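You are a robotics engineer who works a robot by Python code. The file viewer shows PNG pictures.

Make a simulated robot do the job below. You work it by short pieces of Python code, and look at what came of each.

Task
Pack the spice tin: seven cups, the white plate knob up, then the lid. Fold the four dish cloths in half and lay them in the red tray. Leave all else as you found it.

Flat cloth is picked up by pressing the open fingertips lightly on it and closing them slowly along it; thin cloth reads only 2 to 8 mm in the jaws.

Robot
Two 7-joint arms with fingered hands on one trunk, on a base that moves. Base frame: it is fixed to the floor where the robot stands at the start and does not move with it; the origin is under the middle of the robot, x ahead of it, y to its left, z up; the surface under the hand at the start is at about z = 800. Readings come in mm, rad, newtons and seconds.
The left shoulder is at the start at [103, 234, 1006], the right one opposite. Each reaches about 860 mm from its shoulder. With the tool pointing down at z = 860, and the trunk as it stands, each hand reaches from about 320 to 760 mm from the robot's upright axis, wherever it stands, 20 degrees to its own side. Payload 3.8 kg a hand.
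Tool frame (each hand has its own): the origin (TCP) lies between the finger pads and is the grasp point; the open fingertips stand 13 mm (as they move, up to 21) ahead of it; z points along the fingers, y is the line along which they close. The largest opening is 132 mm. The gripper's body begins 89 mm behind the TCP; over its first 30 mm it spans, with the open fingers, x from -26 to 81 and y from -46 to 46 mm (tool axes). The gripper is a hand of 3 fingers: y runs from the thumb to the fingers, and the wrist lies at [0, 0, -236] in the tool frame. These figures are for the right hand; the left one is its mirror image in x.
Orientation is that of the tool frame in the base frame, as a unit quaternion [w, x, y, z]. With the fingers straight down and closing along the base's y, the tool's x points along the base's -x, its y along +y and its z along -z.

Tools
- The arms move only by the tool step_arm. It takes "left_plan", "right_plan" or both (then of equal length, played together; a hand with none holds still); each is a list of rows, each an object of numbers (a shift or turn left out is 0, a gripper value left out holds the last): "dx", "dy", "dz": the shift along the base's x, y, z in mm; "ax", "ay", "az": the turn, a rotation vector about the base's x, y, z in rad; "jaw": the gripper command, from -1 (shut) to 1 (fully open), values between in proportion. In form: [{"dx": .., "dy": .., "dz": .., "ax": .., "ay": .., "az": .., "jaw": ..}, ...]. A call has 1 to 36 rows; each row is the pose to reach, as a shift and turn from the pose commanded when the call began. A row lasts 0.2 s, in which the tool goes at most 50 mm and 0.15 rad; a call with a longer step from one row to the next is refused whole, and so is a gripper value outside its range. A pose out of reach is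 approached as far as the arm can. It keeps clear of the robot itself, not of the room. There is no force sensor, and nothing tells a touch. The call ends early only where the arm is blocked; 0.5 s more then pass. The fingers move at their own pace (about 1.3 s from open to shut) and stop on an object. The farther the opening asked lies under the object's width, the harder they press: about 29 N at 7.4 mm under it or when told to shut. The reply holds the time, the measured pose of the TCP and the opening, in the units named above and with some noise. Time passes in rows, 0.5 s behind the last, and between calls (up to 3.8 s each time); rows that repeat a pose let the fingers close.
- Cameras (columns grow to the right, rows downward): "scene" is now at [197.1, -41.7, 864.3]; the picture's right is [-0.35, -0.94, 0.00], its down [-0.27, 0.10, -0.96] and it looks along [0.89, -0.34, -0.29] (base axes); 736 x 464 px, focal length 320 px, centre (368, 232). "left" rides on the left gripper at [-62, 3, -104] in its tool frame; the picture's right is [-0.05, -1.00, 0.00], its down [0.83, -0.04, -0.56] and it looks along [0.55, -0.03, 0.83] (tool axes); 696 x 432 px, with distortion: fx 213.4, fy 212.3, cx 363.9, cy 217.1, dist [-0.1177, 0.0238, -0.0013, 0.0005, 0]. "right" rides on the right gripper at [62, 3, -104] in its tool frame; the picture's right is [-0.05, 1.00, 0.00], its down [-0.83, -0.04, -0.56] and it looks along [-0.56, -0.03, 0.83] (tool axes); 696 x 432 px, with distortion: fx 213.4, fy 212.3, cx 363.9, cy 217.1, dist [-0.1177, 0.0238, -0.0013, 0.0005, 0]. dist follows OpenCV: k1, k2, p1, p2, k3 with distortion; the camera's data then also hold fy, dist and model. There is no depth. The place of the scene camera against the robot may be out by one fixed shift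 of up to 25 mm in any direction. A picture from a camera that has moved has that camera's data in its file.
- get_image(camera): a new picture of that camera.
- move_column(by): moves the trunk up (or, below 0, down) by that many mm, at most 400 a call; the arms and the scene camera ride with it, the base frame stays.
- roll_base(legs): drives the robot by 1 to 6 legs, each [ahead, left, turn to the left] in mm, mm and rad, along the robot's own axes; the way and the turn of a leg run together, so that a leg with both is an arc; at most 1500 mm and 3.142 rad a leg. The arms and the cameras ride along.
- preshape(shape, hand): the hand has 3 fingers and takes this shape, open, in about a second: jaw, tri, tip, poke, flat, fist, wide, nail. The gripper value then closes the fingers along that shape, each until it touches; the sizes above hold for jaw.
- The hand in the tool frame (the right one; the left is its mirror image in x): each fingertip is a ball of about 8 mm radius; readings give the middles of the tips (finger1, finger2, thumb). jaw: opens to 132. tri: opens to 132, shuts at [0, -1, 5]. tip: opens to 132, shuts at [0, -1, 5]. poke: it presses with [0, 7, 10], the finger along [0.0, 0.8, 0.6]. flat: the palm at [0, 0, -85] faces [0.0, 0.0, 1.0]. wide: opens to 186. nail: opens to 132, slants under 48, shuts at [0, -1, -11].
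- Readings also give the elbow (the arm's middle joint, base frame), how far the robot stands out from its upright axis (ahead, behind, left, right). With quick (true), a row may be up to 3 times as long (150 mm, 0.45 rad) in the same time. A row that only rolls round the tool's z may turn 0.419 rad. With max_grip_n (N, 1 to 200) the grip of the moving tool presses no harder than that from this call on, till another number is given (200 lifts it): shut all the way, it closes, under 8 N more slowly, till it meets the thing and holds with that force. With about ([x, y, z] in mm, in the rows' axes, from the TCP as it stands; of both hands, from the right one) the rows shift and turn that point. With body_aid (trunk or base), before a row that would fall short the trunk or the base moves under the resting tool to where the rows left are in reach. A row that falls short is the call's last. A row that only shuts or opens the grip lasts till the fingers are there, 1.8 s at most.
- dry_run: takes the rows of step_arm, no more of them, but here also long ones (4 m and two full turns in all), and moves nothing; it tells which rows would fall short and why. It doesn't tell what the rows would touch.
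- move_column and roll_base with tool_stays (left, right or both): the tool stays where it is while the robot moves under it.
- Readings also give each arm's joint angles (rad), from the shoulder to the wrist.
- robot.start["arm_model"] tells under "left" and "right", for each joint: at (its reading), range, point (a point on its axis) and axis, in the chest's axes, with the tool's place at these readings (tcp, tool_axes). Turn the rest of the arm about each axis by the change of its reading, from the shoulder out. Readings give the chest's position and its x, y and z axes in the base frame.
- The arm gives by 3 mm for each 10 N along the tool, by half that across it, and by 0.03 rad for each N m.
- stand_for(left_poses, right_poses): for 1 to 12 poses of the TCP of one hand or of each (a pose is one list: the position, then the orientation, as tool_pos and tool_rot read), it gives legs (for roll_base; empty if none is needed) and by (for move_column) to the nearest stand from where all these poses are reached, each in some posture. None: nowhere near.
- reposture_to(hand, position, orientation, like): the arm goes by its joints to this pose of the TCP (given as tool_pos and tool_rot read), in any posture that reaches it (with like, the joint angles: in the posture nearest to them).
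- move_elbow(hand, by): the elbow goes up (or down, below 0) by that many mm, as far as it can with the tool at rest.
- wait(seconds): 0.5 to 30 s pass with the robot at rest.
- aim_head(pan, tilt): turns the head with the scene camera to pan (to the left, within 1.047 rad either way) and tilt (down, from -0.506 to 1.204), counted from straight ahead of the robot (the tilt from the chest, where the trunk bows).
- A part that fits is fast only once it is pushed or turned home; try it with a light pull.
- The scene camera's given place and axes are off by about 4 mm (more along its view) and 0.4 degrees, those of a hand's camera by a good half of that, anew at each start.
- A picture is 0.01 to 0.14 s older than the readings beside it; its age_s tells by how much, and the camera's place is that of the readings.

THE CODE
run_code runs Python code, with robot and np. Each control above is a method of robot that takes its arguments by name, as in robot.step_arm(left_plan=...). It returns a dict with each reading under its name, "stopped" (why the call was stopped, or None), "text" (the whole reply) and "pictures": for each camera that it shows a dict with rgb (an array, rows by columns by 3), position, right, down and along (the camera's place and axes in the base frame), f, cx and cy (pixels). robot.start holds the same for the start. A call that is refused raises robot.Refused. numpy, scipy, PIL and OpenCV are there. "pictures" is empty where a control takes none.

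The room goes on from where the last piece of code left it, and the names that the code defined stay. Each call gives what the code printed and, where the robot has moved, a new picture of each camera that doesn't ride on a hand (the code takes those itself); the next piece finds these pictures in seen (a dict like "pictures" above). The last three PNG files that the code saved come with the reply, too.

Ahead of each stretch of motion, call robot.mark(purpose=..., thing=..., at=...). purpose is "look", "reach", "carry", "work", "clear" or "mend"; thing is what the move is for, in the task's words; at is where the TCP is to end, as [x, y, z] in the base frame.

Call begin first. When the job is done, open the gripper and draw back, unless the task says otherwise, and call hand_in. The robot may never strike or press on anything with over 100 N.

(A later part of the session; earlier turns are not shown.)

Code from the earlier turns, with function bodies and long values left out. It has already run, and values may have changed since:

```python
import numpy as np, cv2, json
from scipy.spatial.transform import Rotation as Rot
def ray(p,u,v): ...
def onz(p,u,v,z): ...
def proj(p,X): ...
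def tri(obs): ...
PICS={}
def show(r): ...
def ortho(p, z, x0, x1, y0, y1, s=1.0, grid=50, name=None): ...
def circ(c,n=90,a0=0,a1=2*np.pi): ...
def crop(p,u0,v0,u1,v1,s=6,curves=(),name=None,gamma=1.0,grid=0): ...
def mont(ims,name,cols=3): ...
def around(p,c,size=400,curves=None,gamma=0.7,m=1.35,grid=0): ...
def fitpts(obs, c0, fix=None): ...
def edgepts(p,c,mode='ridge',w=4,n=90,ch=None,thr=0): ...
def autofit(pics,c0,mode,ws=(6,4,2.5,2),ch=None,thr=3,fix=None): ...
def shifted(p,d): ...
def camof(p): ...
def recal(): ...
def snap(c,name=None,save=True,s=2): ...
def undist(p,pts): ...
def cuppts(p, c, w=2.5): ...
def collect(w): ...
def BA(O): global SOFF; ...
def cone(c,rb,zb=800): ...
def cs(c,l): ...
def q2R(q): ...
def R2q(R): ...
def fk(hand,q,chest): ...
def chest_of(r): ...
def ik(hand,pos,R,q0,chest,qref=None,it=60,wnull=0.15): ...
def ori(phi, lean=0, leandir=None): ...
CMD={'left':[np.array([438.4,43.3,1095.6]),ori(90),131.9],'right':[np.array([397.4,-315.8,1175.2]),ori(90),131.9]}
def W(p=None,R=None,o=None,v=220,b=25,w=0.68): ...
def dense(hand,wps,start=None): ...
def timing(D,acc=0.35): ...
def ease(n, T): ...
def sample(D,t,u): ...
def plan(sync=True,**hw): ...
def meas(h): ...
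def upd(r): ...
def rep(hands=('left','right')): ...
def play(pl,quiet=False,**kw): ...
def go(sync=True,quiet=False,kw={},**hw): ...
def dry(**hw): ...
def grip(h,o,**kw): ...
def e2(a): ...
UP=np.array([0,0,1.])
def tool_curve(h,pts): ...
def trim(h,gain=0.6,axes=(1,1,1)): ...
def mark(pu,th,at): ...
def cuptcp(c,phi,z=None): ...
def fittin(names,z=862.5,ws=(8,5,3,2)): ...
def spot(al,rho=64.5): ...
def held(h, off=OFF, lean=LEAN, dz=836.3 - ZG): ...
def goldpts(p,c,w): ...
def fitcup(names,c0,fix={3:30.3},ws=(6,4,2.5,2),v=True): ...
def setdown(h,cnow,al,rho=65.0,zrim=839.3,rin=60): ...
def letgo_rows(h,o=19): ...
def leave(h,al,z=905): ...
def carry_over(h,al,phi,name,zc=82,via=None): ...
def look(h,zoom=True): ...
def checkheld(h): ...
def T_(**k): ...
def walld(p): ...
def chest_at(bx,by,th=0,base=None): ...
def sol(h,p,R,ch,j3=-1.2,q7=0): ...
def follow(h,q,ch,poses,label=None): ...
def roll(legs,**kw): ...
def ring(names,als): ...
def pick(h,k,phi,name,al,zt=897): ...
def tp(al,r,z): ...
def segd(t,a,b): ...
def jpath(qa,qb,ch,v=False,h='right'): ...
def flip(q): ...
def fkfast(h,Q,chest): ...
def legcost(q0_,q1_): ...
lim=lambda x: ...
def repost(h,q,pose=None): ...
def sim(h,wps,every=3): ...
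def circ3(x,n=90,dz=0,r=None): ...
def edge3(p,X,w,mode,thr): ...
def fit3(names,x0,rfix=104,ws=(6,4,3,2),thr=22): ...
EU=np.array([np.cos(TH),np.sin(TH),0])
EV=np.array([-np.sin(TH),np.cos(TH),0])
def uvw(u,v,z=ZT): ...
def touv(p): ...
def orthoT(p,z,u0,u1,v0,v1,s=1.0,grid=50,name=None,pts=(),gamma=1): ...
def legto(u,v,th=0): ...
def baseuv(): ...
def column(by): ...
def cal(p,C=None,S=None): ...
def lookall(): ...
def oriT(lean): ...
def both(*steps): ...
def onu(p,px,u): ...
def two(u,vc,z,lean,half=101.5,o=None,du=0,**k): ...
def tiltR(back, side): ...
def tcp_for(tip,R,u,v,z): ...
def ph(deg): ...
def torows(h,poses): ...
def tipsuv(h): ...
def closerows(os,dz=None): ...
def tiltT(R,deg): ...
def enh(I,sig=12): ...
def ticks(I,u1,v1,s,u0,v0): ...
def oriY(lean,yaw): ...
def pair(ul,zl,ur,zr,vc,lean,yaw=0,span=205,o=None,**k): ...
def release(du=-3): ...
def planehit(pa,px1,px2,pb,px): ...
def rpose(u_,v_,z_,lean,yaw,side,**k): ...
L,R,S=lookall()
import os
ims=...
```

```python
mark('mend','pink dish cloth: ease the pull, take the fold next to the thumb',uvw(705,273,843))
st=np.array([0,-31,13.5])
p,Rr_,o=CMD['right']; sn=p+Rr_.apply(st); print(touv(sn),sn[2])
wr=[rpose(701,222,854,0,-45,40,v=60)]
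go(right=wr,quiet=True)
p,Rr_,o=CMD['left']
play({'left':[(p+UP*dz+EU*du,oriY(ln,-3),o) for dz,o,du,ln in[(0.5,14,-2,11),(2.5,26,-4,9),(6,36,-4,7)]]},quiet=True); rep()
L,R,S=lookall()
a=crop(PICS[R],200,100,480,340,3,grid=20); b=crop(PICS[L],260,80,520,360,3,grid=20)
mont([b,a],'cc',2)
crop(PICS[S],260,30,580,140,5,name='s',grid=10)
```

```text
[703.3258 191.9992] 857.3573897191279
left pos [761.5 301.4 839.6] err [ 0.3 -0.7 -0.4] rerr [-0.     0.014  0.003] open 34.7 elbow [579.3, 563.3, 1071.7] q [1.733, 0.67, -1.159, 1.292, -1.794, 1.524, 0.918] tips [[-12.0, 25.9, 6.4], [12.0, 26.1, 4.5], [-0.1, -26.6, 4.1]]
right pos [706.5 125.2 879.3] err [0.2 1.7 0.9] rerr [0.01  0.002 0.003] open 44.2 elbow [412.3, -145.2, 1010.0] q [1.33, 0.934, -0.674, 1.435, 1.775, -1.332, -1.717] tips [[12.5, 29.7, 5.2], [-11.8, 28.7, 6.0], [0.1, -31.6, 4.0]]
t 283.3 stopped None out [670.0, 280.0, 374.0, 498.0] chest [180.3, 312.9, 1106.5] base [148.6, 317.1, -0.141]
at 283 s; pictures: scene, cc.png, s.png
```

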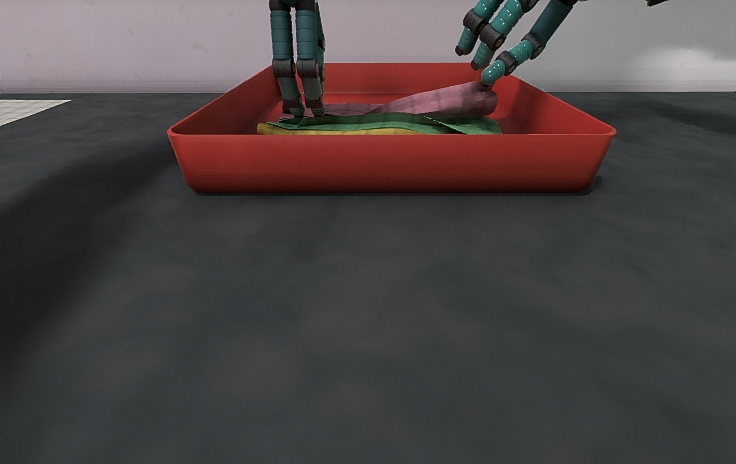

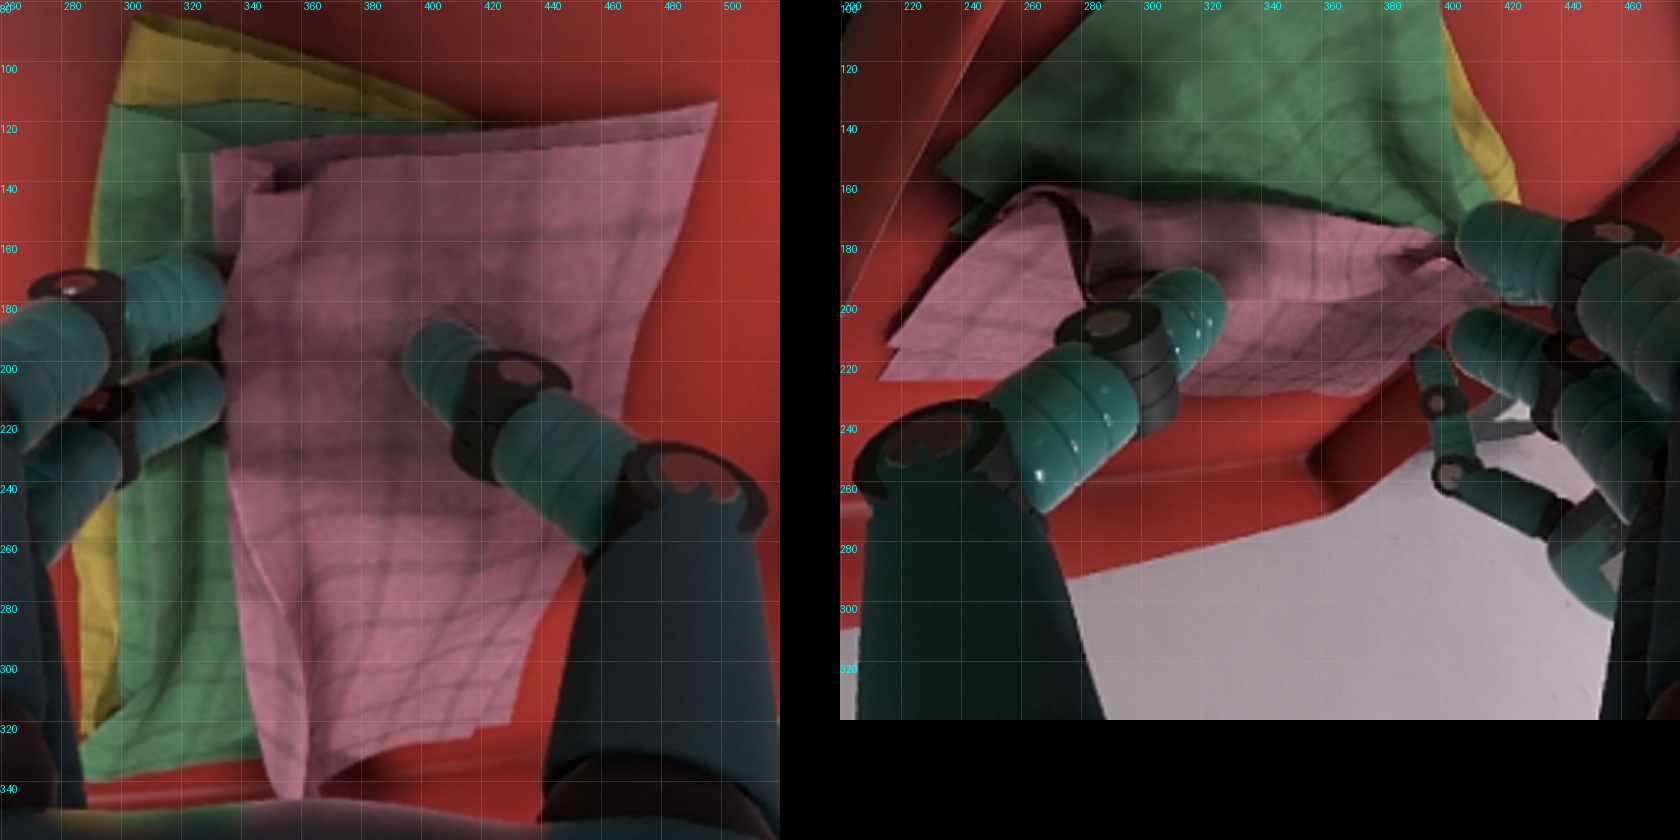

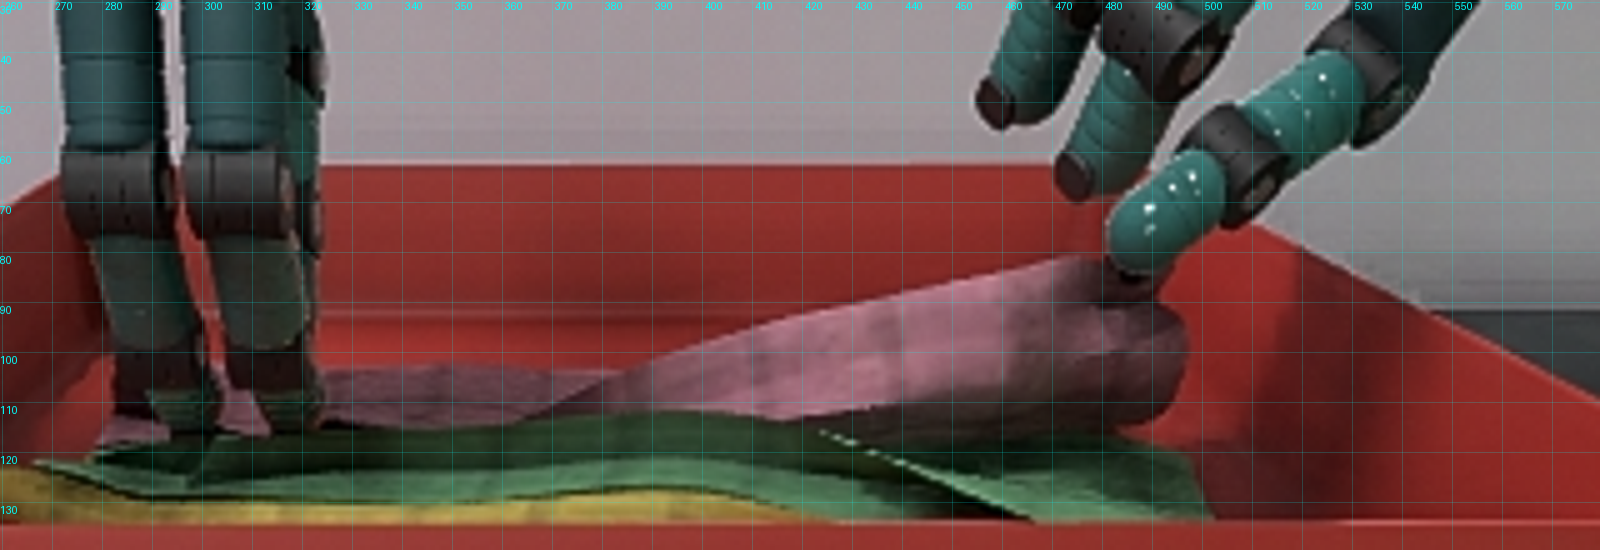

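```python
def stf(o): return np.array([0,-(o/2+9)-0.3+(42-o)*0.04,13.5])
def rpose(u_,v_,z_,lean,yaw,side,o,**k):
    R_=Rot.from_rotvec(EU*np.radians(side))*oriY(lean,yaw)     # side>0: wrist to the right
    return W(uvw(u_,v_,z_)-R_.apply(stf(o)),R_,o,**k)
Rq=Rot.from_rotvec(-EU*np.radians(26))*oriY(1,0); print(Rq.apply([0,0,-1])@EV)
wl=[W(uvw(705,395,866),Rot.from_rotvec(-EU*np.radians(6))*oriY(5,-2),o=42,v=130,b=15),W(uvw(703,292,873),Rq,o=44,v=170,b=15),W(uvw(702,273,849),Rq,v=70)]
wr=[rpose(701,222,857,0,-45,39,34,v=60,b=1),rpose(701,222,862,0,-45,36,14,v=60,b=1),rpose(701,222,862,0,-45,36,14,v=60)]
dry(left=wl,right=wr)
```

```text
0.4383043807401232
8 rows: every row is in reach
at 283 s; pictures: scene
```

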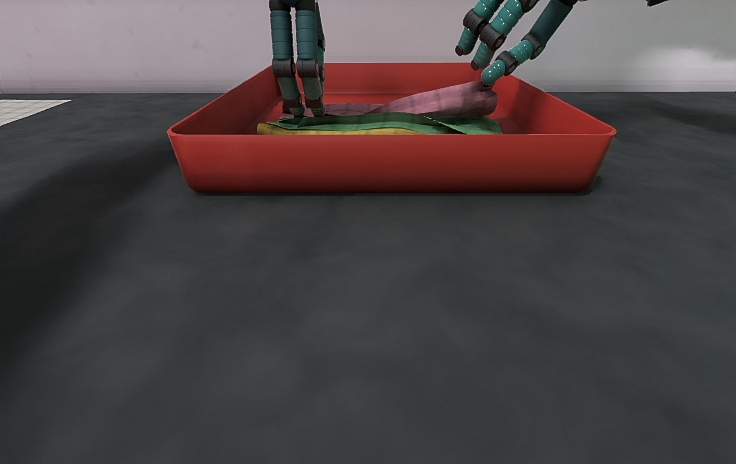

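```python
wl[0]['v']=70
wr=[rpose(701,222,860,0,-45,37,14,v=60,b=1),rpose(701,222,862,0,-45,36,14,v=60,b=1),rpose(701,222,862,0,-45,36,14,v=60)]
go(left=wl,right=wr)
L,R,S=lookall()
a=crop(PICS[R],220,100,500,340,3,grid=20); b=crop(PICS[L],240,80,520,360,3,grid=20)
mont([b,a],'cc',2)
crop(PICS[S],320,10,560,140,7,name='s',grid=10)
```

```text
left pos [735.  161.4 847.9] err [-0.5 -1.  -1.1] rerr [ 0.006  0.008 -0.009] open 41.7 elbow [574.5, 503.4, 1045.2] q [1.691, 0.461, -0.993, 1.058, -1.616, 1.316, 0.855] tips [[-12.3, 28.7, 6.4], [11.2, 29.6, 4.8], [0.7, -31.2, 3.7]]
right pos [716.2 115.3 878.7] err [-0.   0.8 -0.5] rerr [0.007 0.002 0.001] open 14.1 elbow [421.7, -138.5, 1023.1] q [1.386, 0.92, -0.709, 1.384, 1.735, -1.379, -1.712] tips [[11.7, 14.9, 5.1], [-11.6, 14.0, 5.0], [1.0, -15.9, 4.2]]
t 285.6 stopped None out [671.0, 280.0, 322.0, 489.0] chest [180.2, 312.9, 1106.5] base [148.6, 317.1, -0.141]
at 286 s; pictures: scene, cc.png, s.png
```

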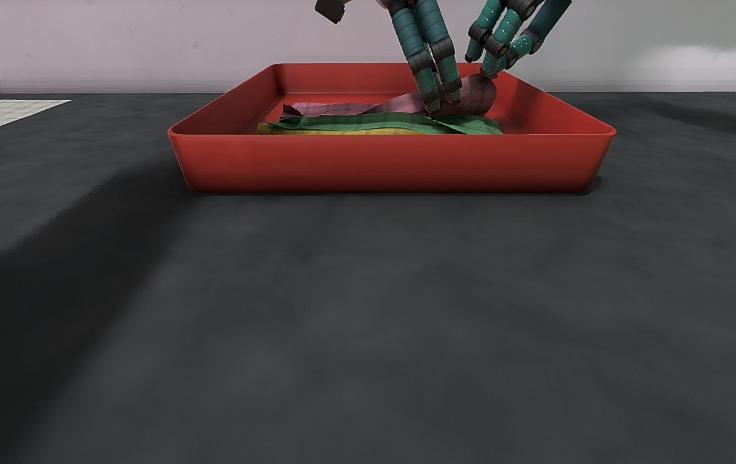

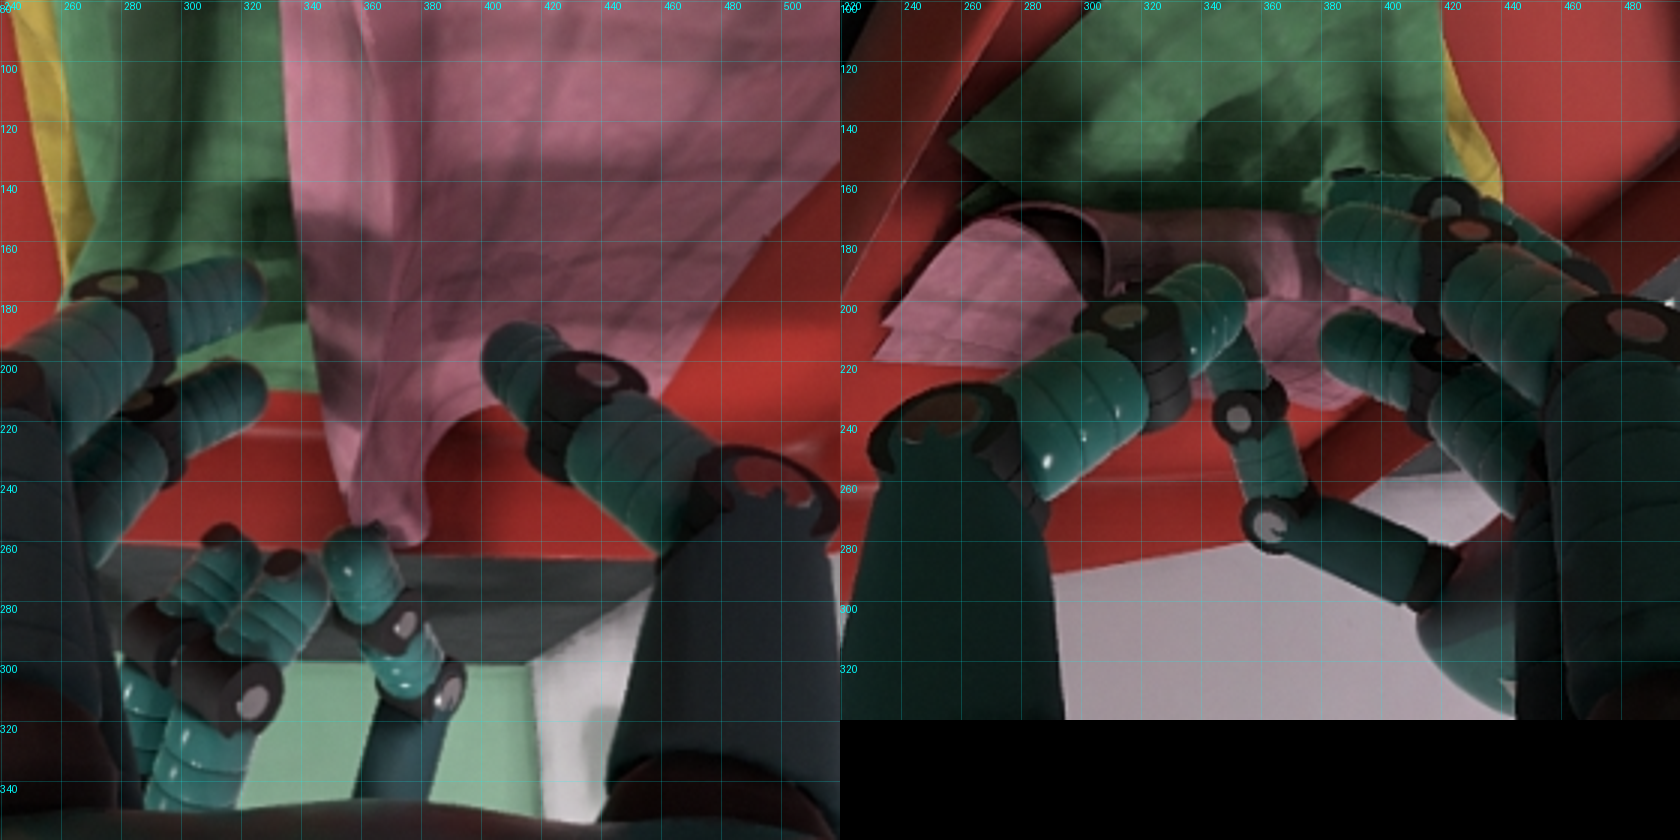

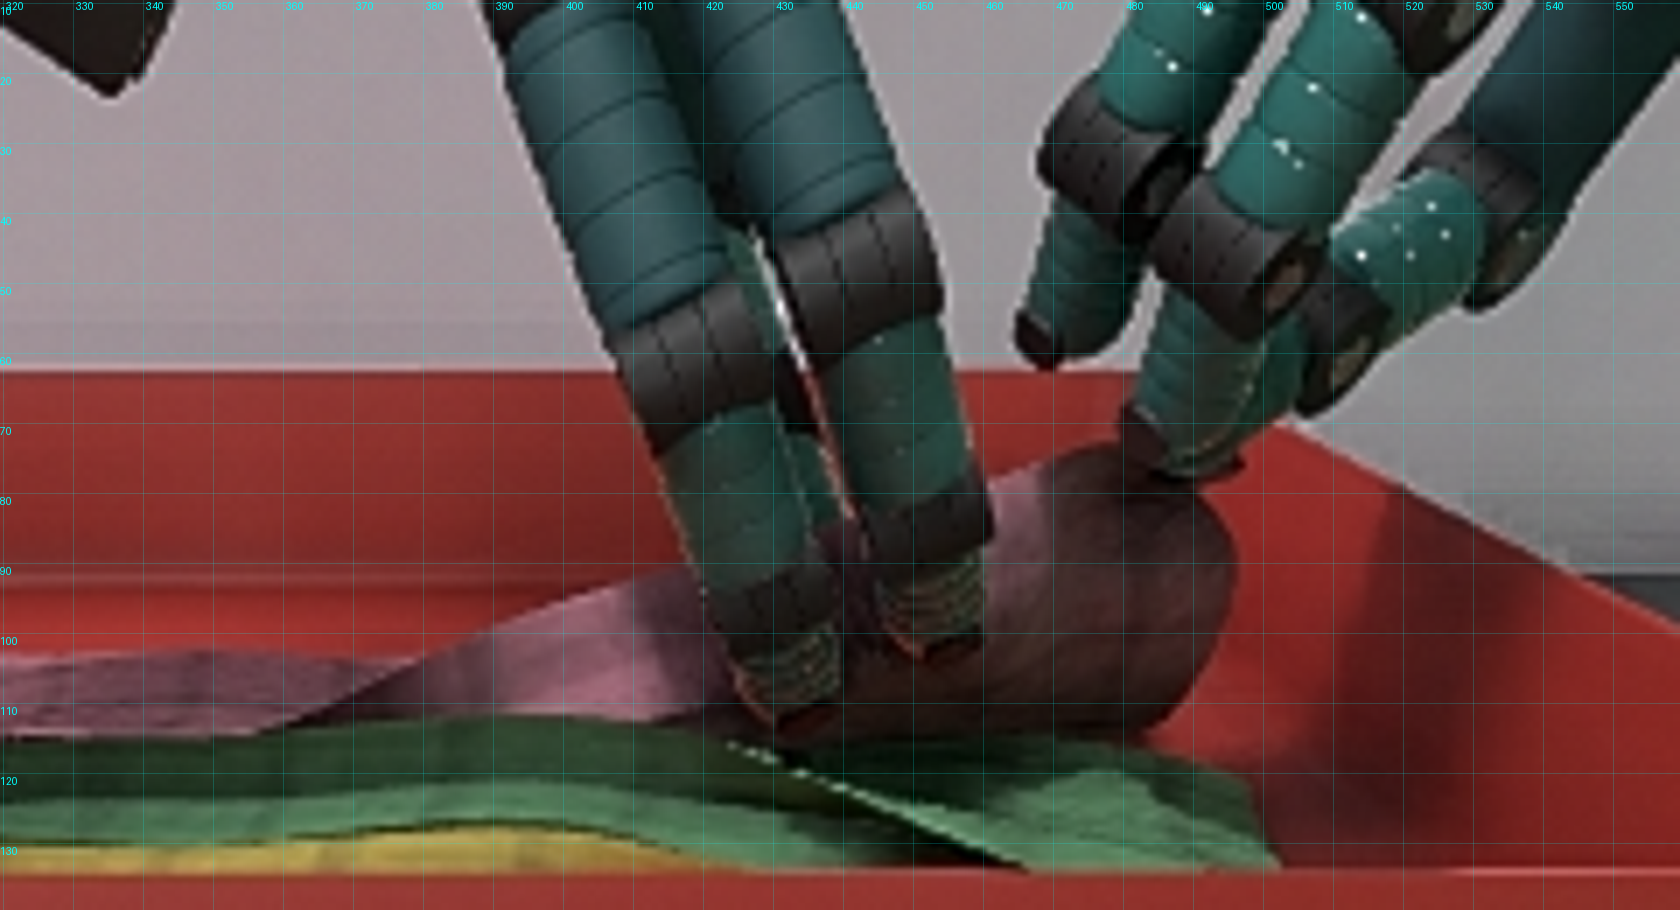

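```python
p,Rr_,o=CMD['left']
play({'left':[(p+UP*dz,Rr_,o) for o,dz in((24,0.5),(11,1),(2,1))]})
L,R,S=lookall()
a=crop(PICS[R],260,130,460,300,4,grid=20); b=crop(PICS[L],280,120,460,310,4,grid=20)
mont([b,a],'cc',2)
crop(PICS[S],320,10,560,140,7,name='s',grid=10)
```

```text
left pos [736.1 162.9 849. ] err [ 0.6  0.5 -1. ] rerr [ 0.005  0.007 -0.009] open 0.0 elbow [576.1, 504.6, 1044.7] q [1.695, 0.461, -0.993, 1.059, -1.616, 1.318, 0.857] tips [[-11.8, 7.0, 6.5], [12.0, 8.2, 5.6], [1.1, -8.5, 4.8]]
t 287.8 stopped None out [655.0, 280.0, 322.0, 489.0] chest [180.3, 312.9, 1106.5] base [148.6, 317.1, -0.141]
at 288 s; pictures: scene, cc.png, s.png
```

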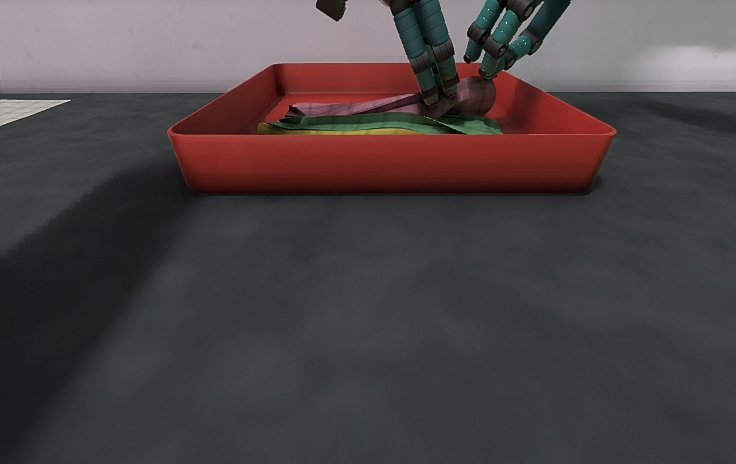

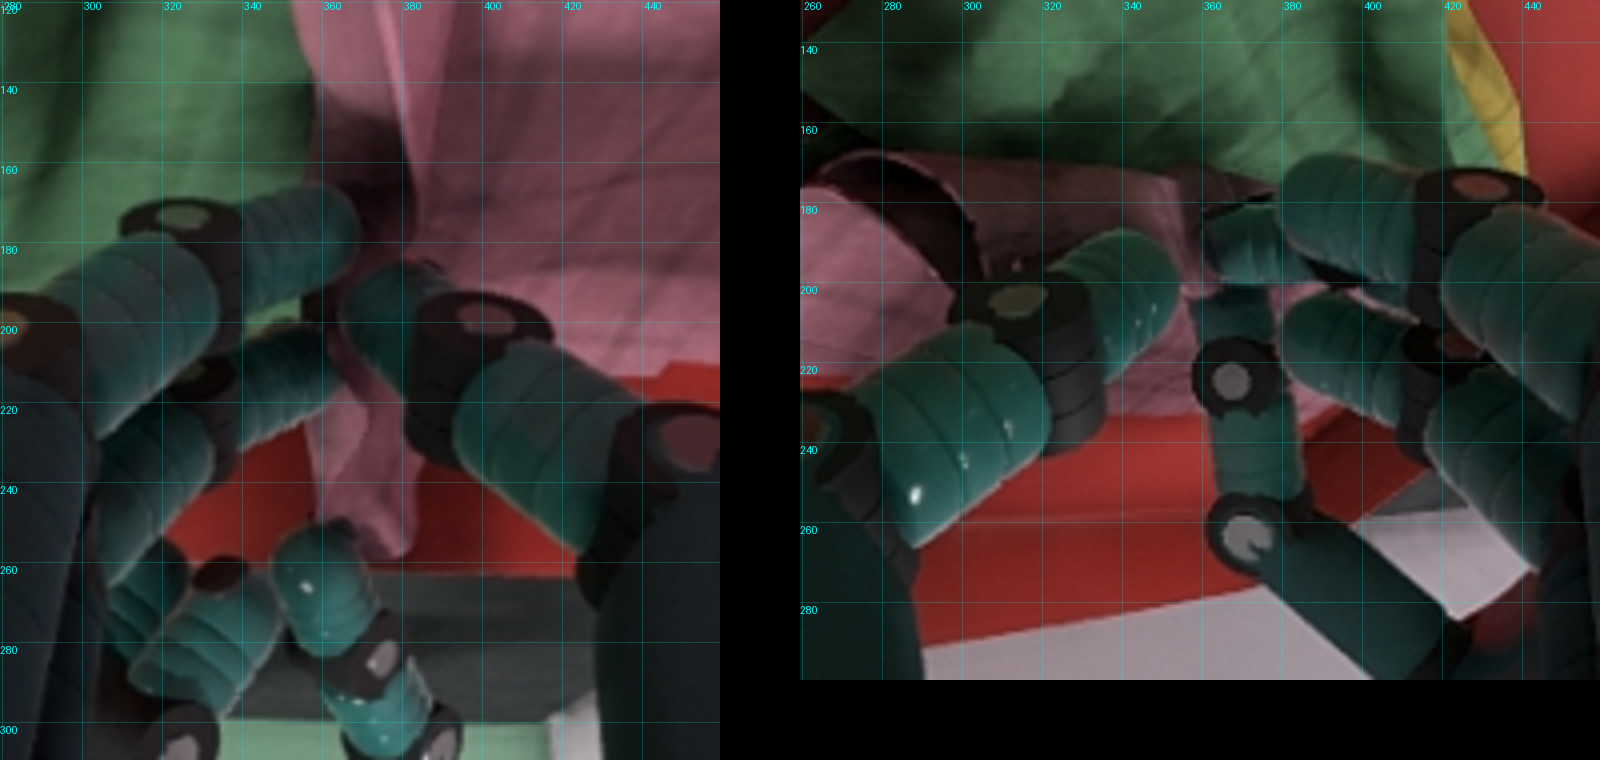

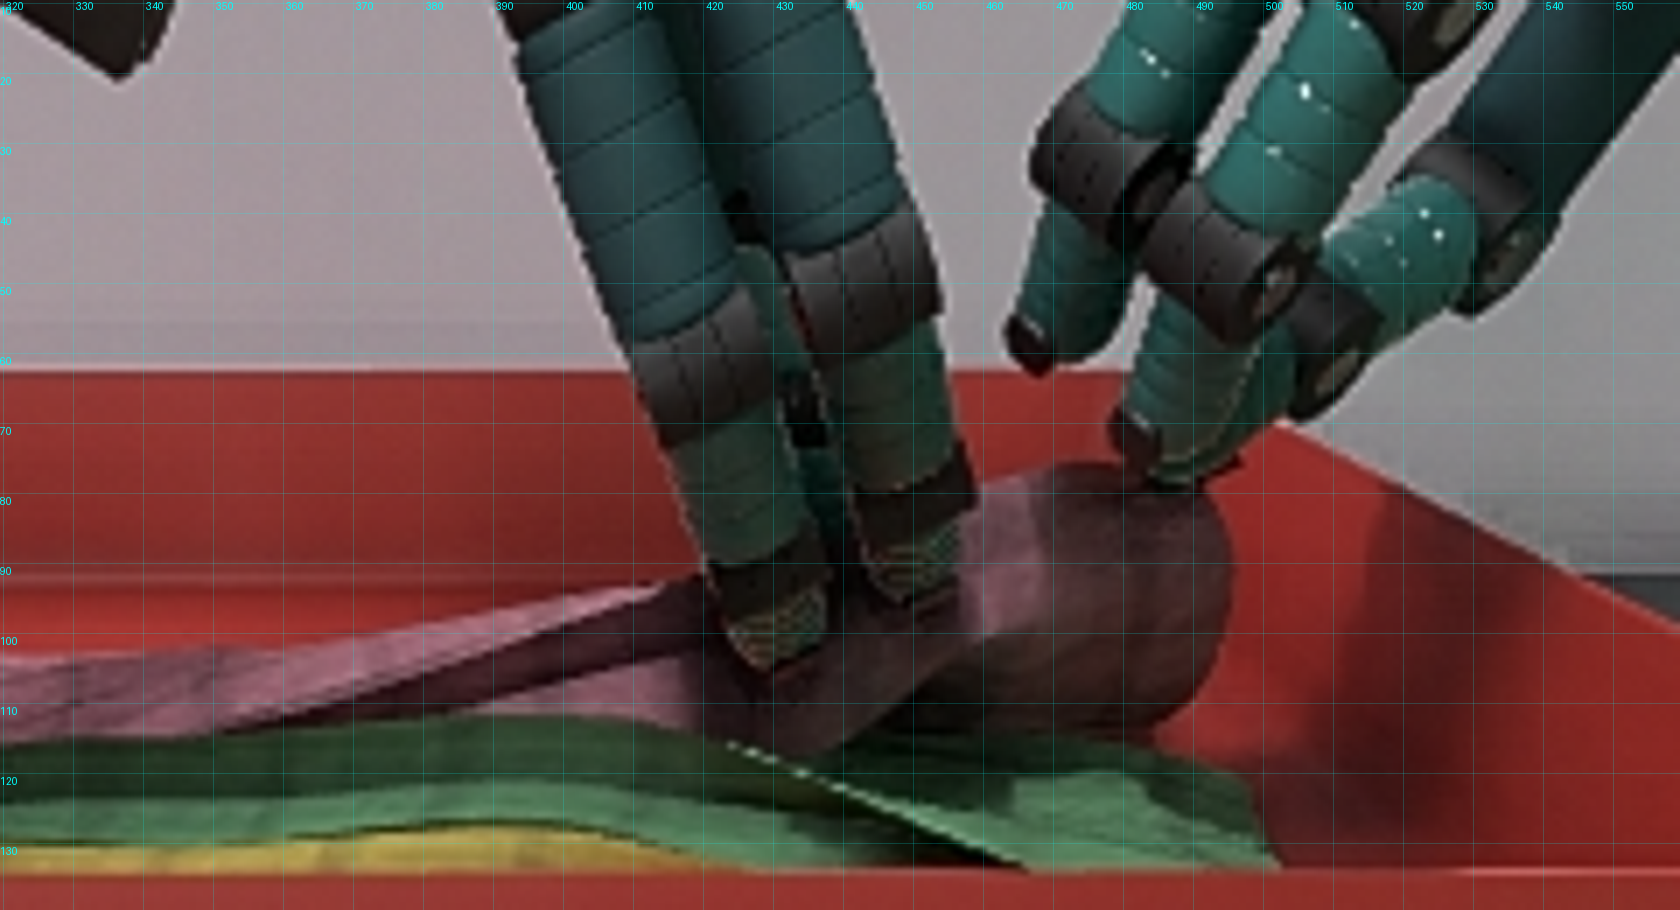

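```python
p,Rr_,o=CMD['left']
play({'left':[(p,Rr_,0)]})
L,R,S=lookall()
a=crop(PICS[R],260,130,460,300,4,grid=20); b=crop(PICS[L],280,120,460,310,4,grid=20)
mont([b,a],'cc',2)
crop(PICS[S],320,10,560,140,7,name='s',grid=10)
```

```text
left pos [735.5 162.  849.9] err [-0.  -0.4 -0.1] rerr [ 0.005  0.004 -0.01 ] open 0.0 elbow [576.1, 504.6, 1044.7] q [1.695, 0.461, -0.993, 1.059, -1.614, 1.318, 0.857] tips [[-12.2, 4.4, 6.8], [12.3, 5.7, 4.7], [0.8, -6.7, 5.3]]
t 288.9 stopped None out [654.0, 280.0, 321.0, 488.0] chest [180.3, 312.9, 1106.5] base [148.6, 317.1, -0.141]
at 289 s; pictures: scene, cc.png, s.png
```

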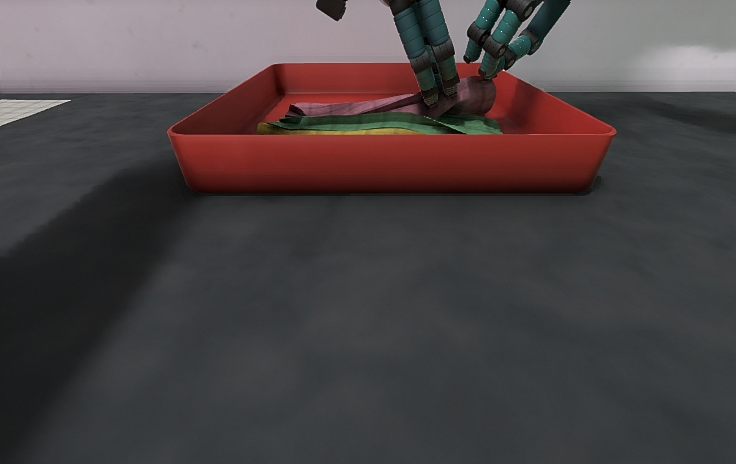

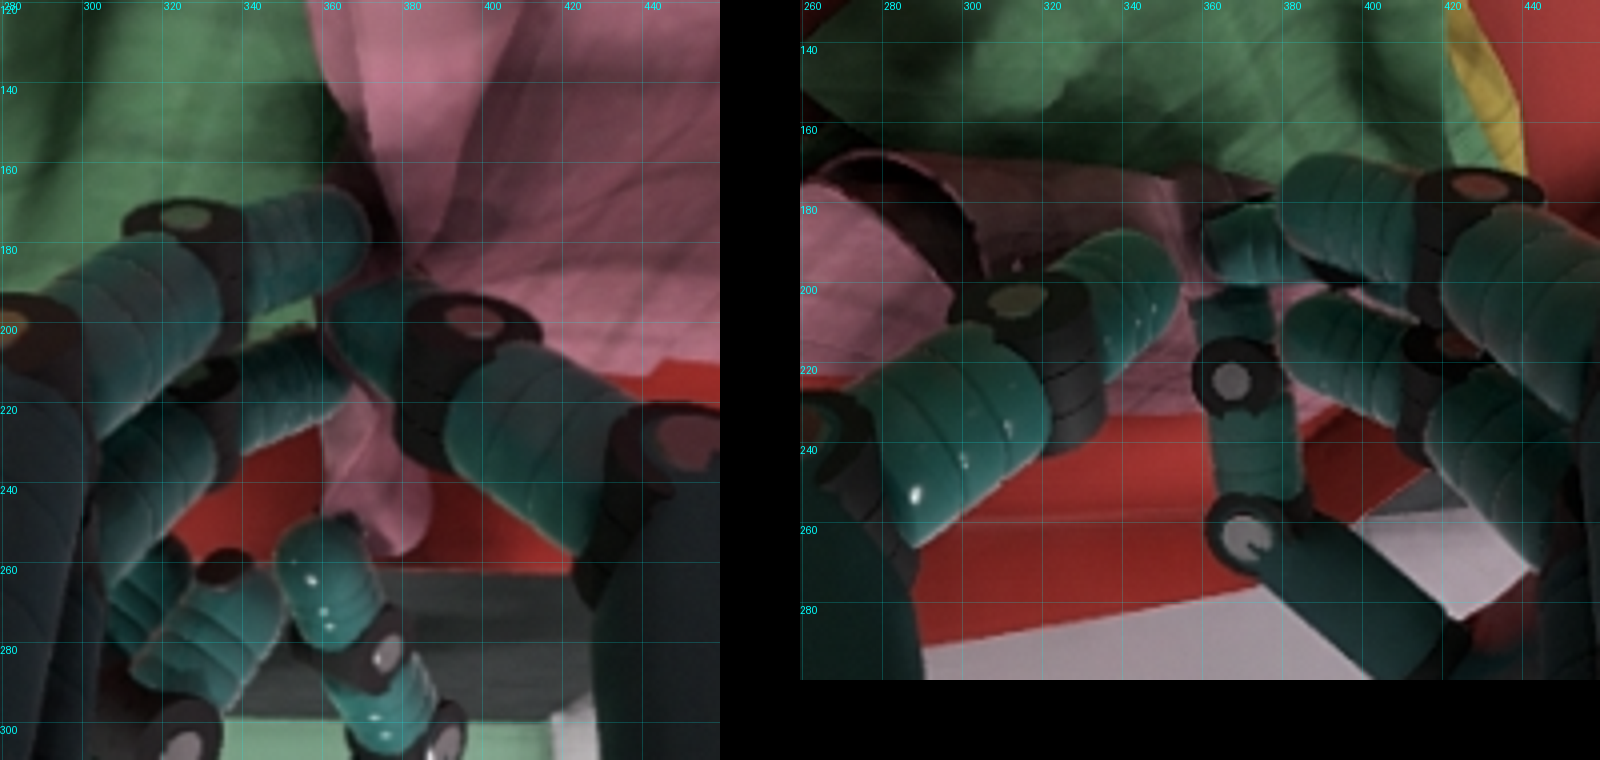

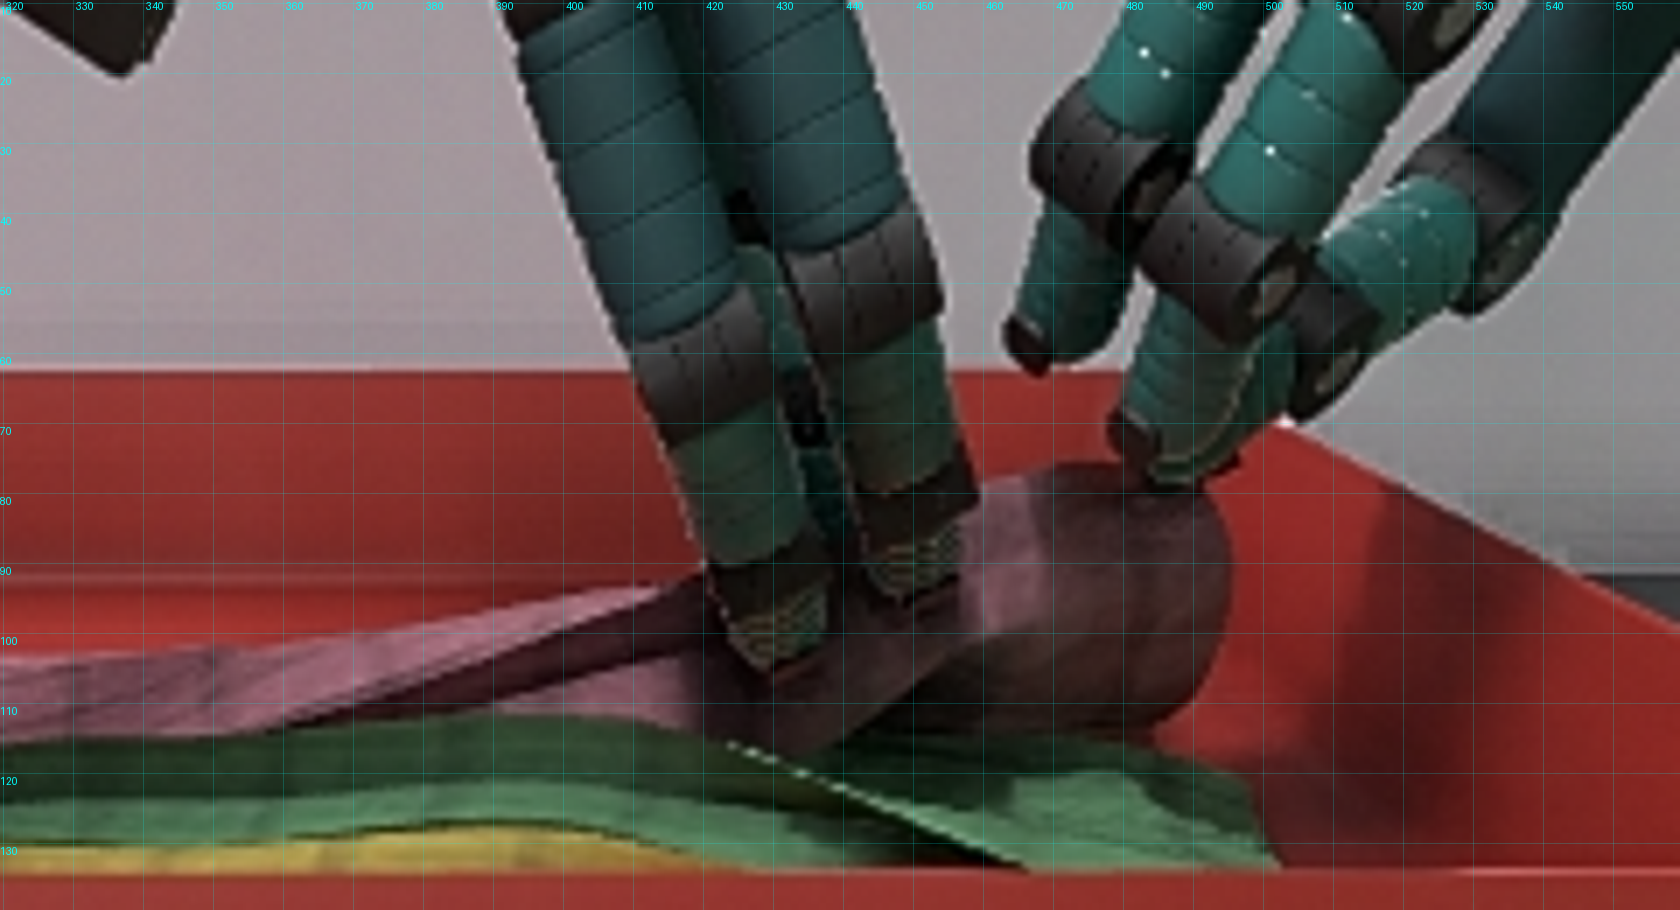

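```python
mark('mend','pink dish cloth: free the right thumb',uvw(690,215,885))
wr=[rpose(701,214.5,864.5,0,-50,35,14,v=30,b=1,w=0.5),rpose(701,208,867,0,-85,29,14,v=30,w=0.5)]
dry(right=wr)
go(right=wr); rep(['left'])
L,R,S=lookall()
a=crop(PICS[R],260,130,460,300,4,grid=20); b=crop(PICS[L],280,120,460,310,4,grid=20)
mont([b,a],'cc',2)
crop(PICS[S],320,10,560,140,7,name='s',grid=10)
```

```text
9 rows: every row is in reach
right pos [723.7 112.  883.3] err [-0.6  6.9 -2.8] rerr [ 0.015 -0.006  0.007] open 13.3 elbow [436.6, -130.6, 1042.3] q [1.487, 0.915, -0.801, 1.347, 1.698, -1.419, -0.981] tips [[11.7, 14.9, 5.1], [-12.0, 14.7, 4.8], [0.2, -14.4, 3.4]]
t 291.2 stopped None out [653.0, 280.0, 319.0, 477.0] chest [180.2, 312.8, 1106.5] base [148.6, 317.1, -0.141]
left pos [732.1 155.2 853.2] err [-3.4 -7.2  3.2] rerr [-0.001  0.006 -0.016] open 0.0 elbow [571.9, 502.4, 1044.1] q [1.698, 0.454, -0.991, 1.058, -1.611, 1.314, 0.853] tips [[-12.2, 4.4, 6.8], [12.3, 5.7, 4.7], [0.8, -6.7, 5.3]]
t 291.2 stopped None out [653.0, 280.0, 319.0, 477.0] chest [180.2, 312.8, 1106.5] base [148.6, 317.1, -0.141]
at 291 s; pictures: scene, cc.png, s.png
```

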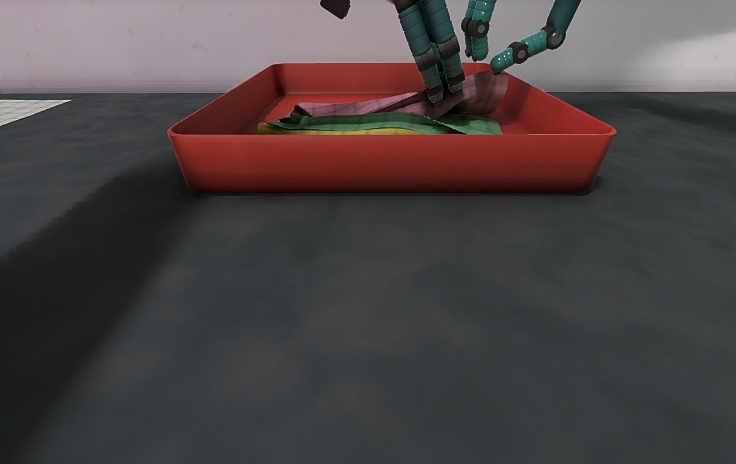

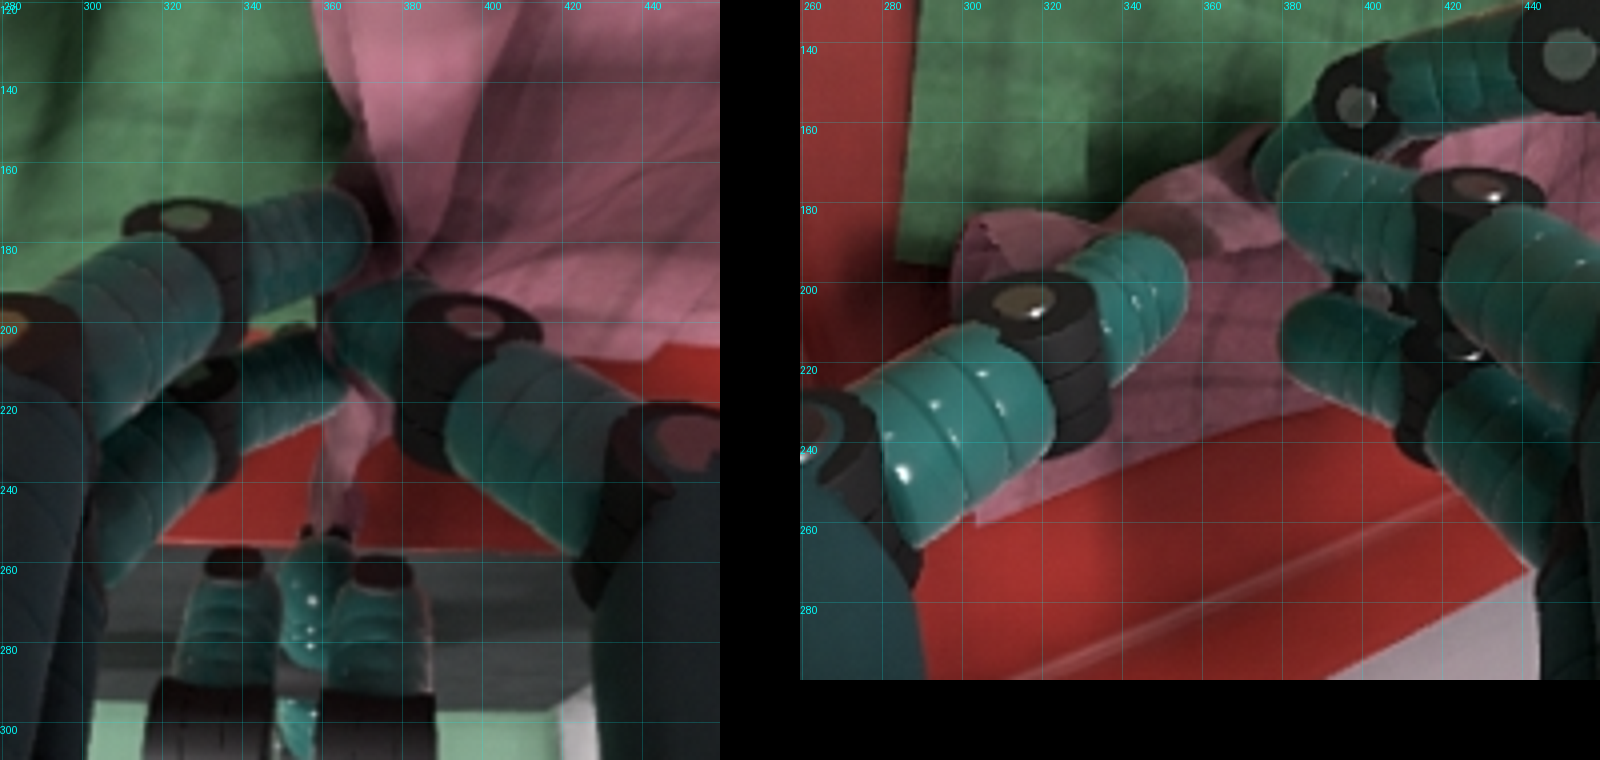

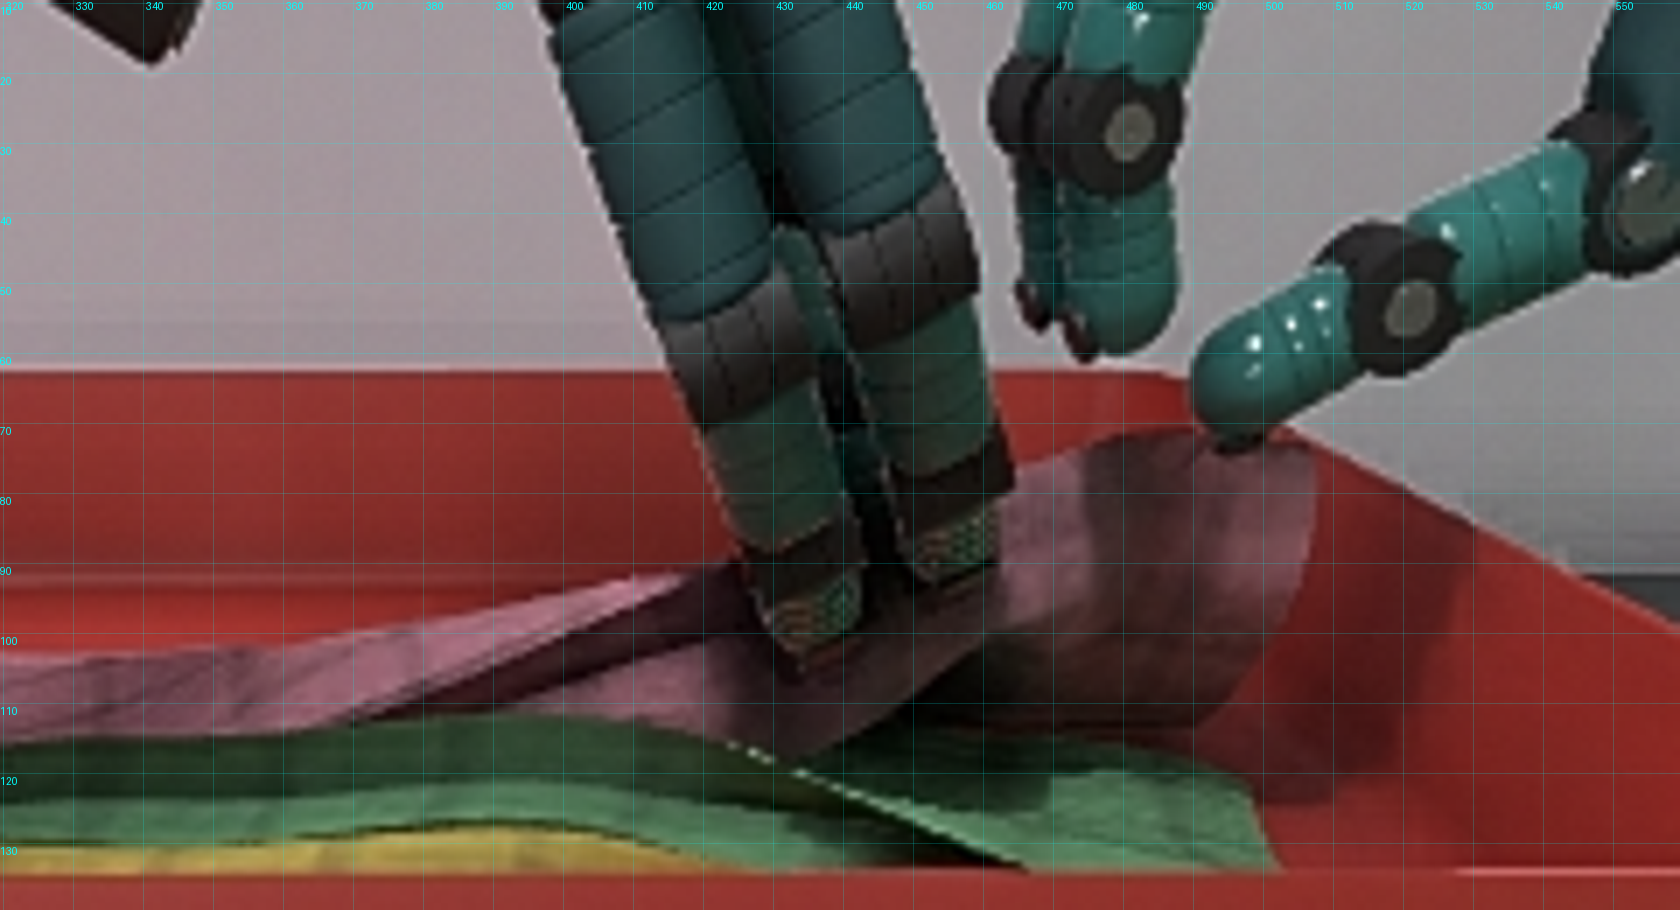

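```python
X,e=tri([(PICS[L],360,251),(PICS[S],495.5,72.5)]); print(touv(X),X[2],e)
p,Rm=meas('right'); print('snag in tool',Rm.inv().apply(X-p), stf(14))
pl_,Rl_=meas('left'); G=pl_+Rl_.apply([0,0,5]); print('pinch',touv(G),G[2],np.linalg.norm(X-G))
Gc=CMD['left'][0]+CMD['left'][1].apply([0,0,5]); Sc=CMD['right'][0]+CMD['right'][1].apply(stf(14)); print('commanded distance',np.linalg.norm(Gc-Sc),touv(Gc),Gc[2])
print([ (j['range']) for j in robot.start['arm_model']['right']['joints']] if 'joints' in robot.start['arm_model']['right'] else robot.start['arm_model']['right'])
mont([crop(PICS[L],335,225,385,275,16,gamma=0.6),crop(PICS[S],470,50,520,100,16,gamma=0.6)],'c',2)
```

```text
[697.8632 212.8479] 860.3486955954372 [1.5581038068541178, 1.5581038068540352]
snag in tool [  1.9799 -18.7475  15.6365] [  0.   -15.18  13.5 ]
pinch [699.765  263.1729] 848.7106048939511 51.6881795285136
commanded distance 66.39313513487227 [702.0873 270.8085] 845.5067142219375
{'at': [2.49896, -0.13526, 1.32697, 2.04012, 1.08158, 2.00992, 0.03857], 'range': [[-1.15192, 2.96706], [-0.40143, 2.56563], [-2.56563, 2.56563], [0.03491, 2.51327], [-2.86234, 2.86234], [-2.00713, 2.00713], [-3.00197, 3.00197]], 'point': [[20.0, -173.9, 0.0], [32.2, -232.1, 35.1], [84.8, -172.4, 90.1], [209.0, -53.8, 239.5], [205.0, -133.0, 299.9], [164.7, -316.0, 376.2], [194.3, -316.0, 329.9]], 'axis': [[0.0, -0.9553, 0.2955], [0.8005, -0.1771, -0.5726], [0.5434, 0.6174, 0.5688], [0.8378, -0.3569, -0.4131], [-0.1994, -0.9045, 0.377], [0.8423, 0.0384, 0.5377], [0.5381, 0.0001, -0.8429]], 'slides': [False, False, False, False, False, False, False], 'tcp': [291.8, -316.0, 177.0], 'tool_axes': [[-0.8429, 0.0001, -0.5381], [0.0, 1.0, 0.0002], [0.5381, 0.0001, -0.8429]]}
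at 291 s; pictures: c.png
```

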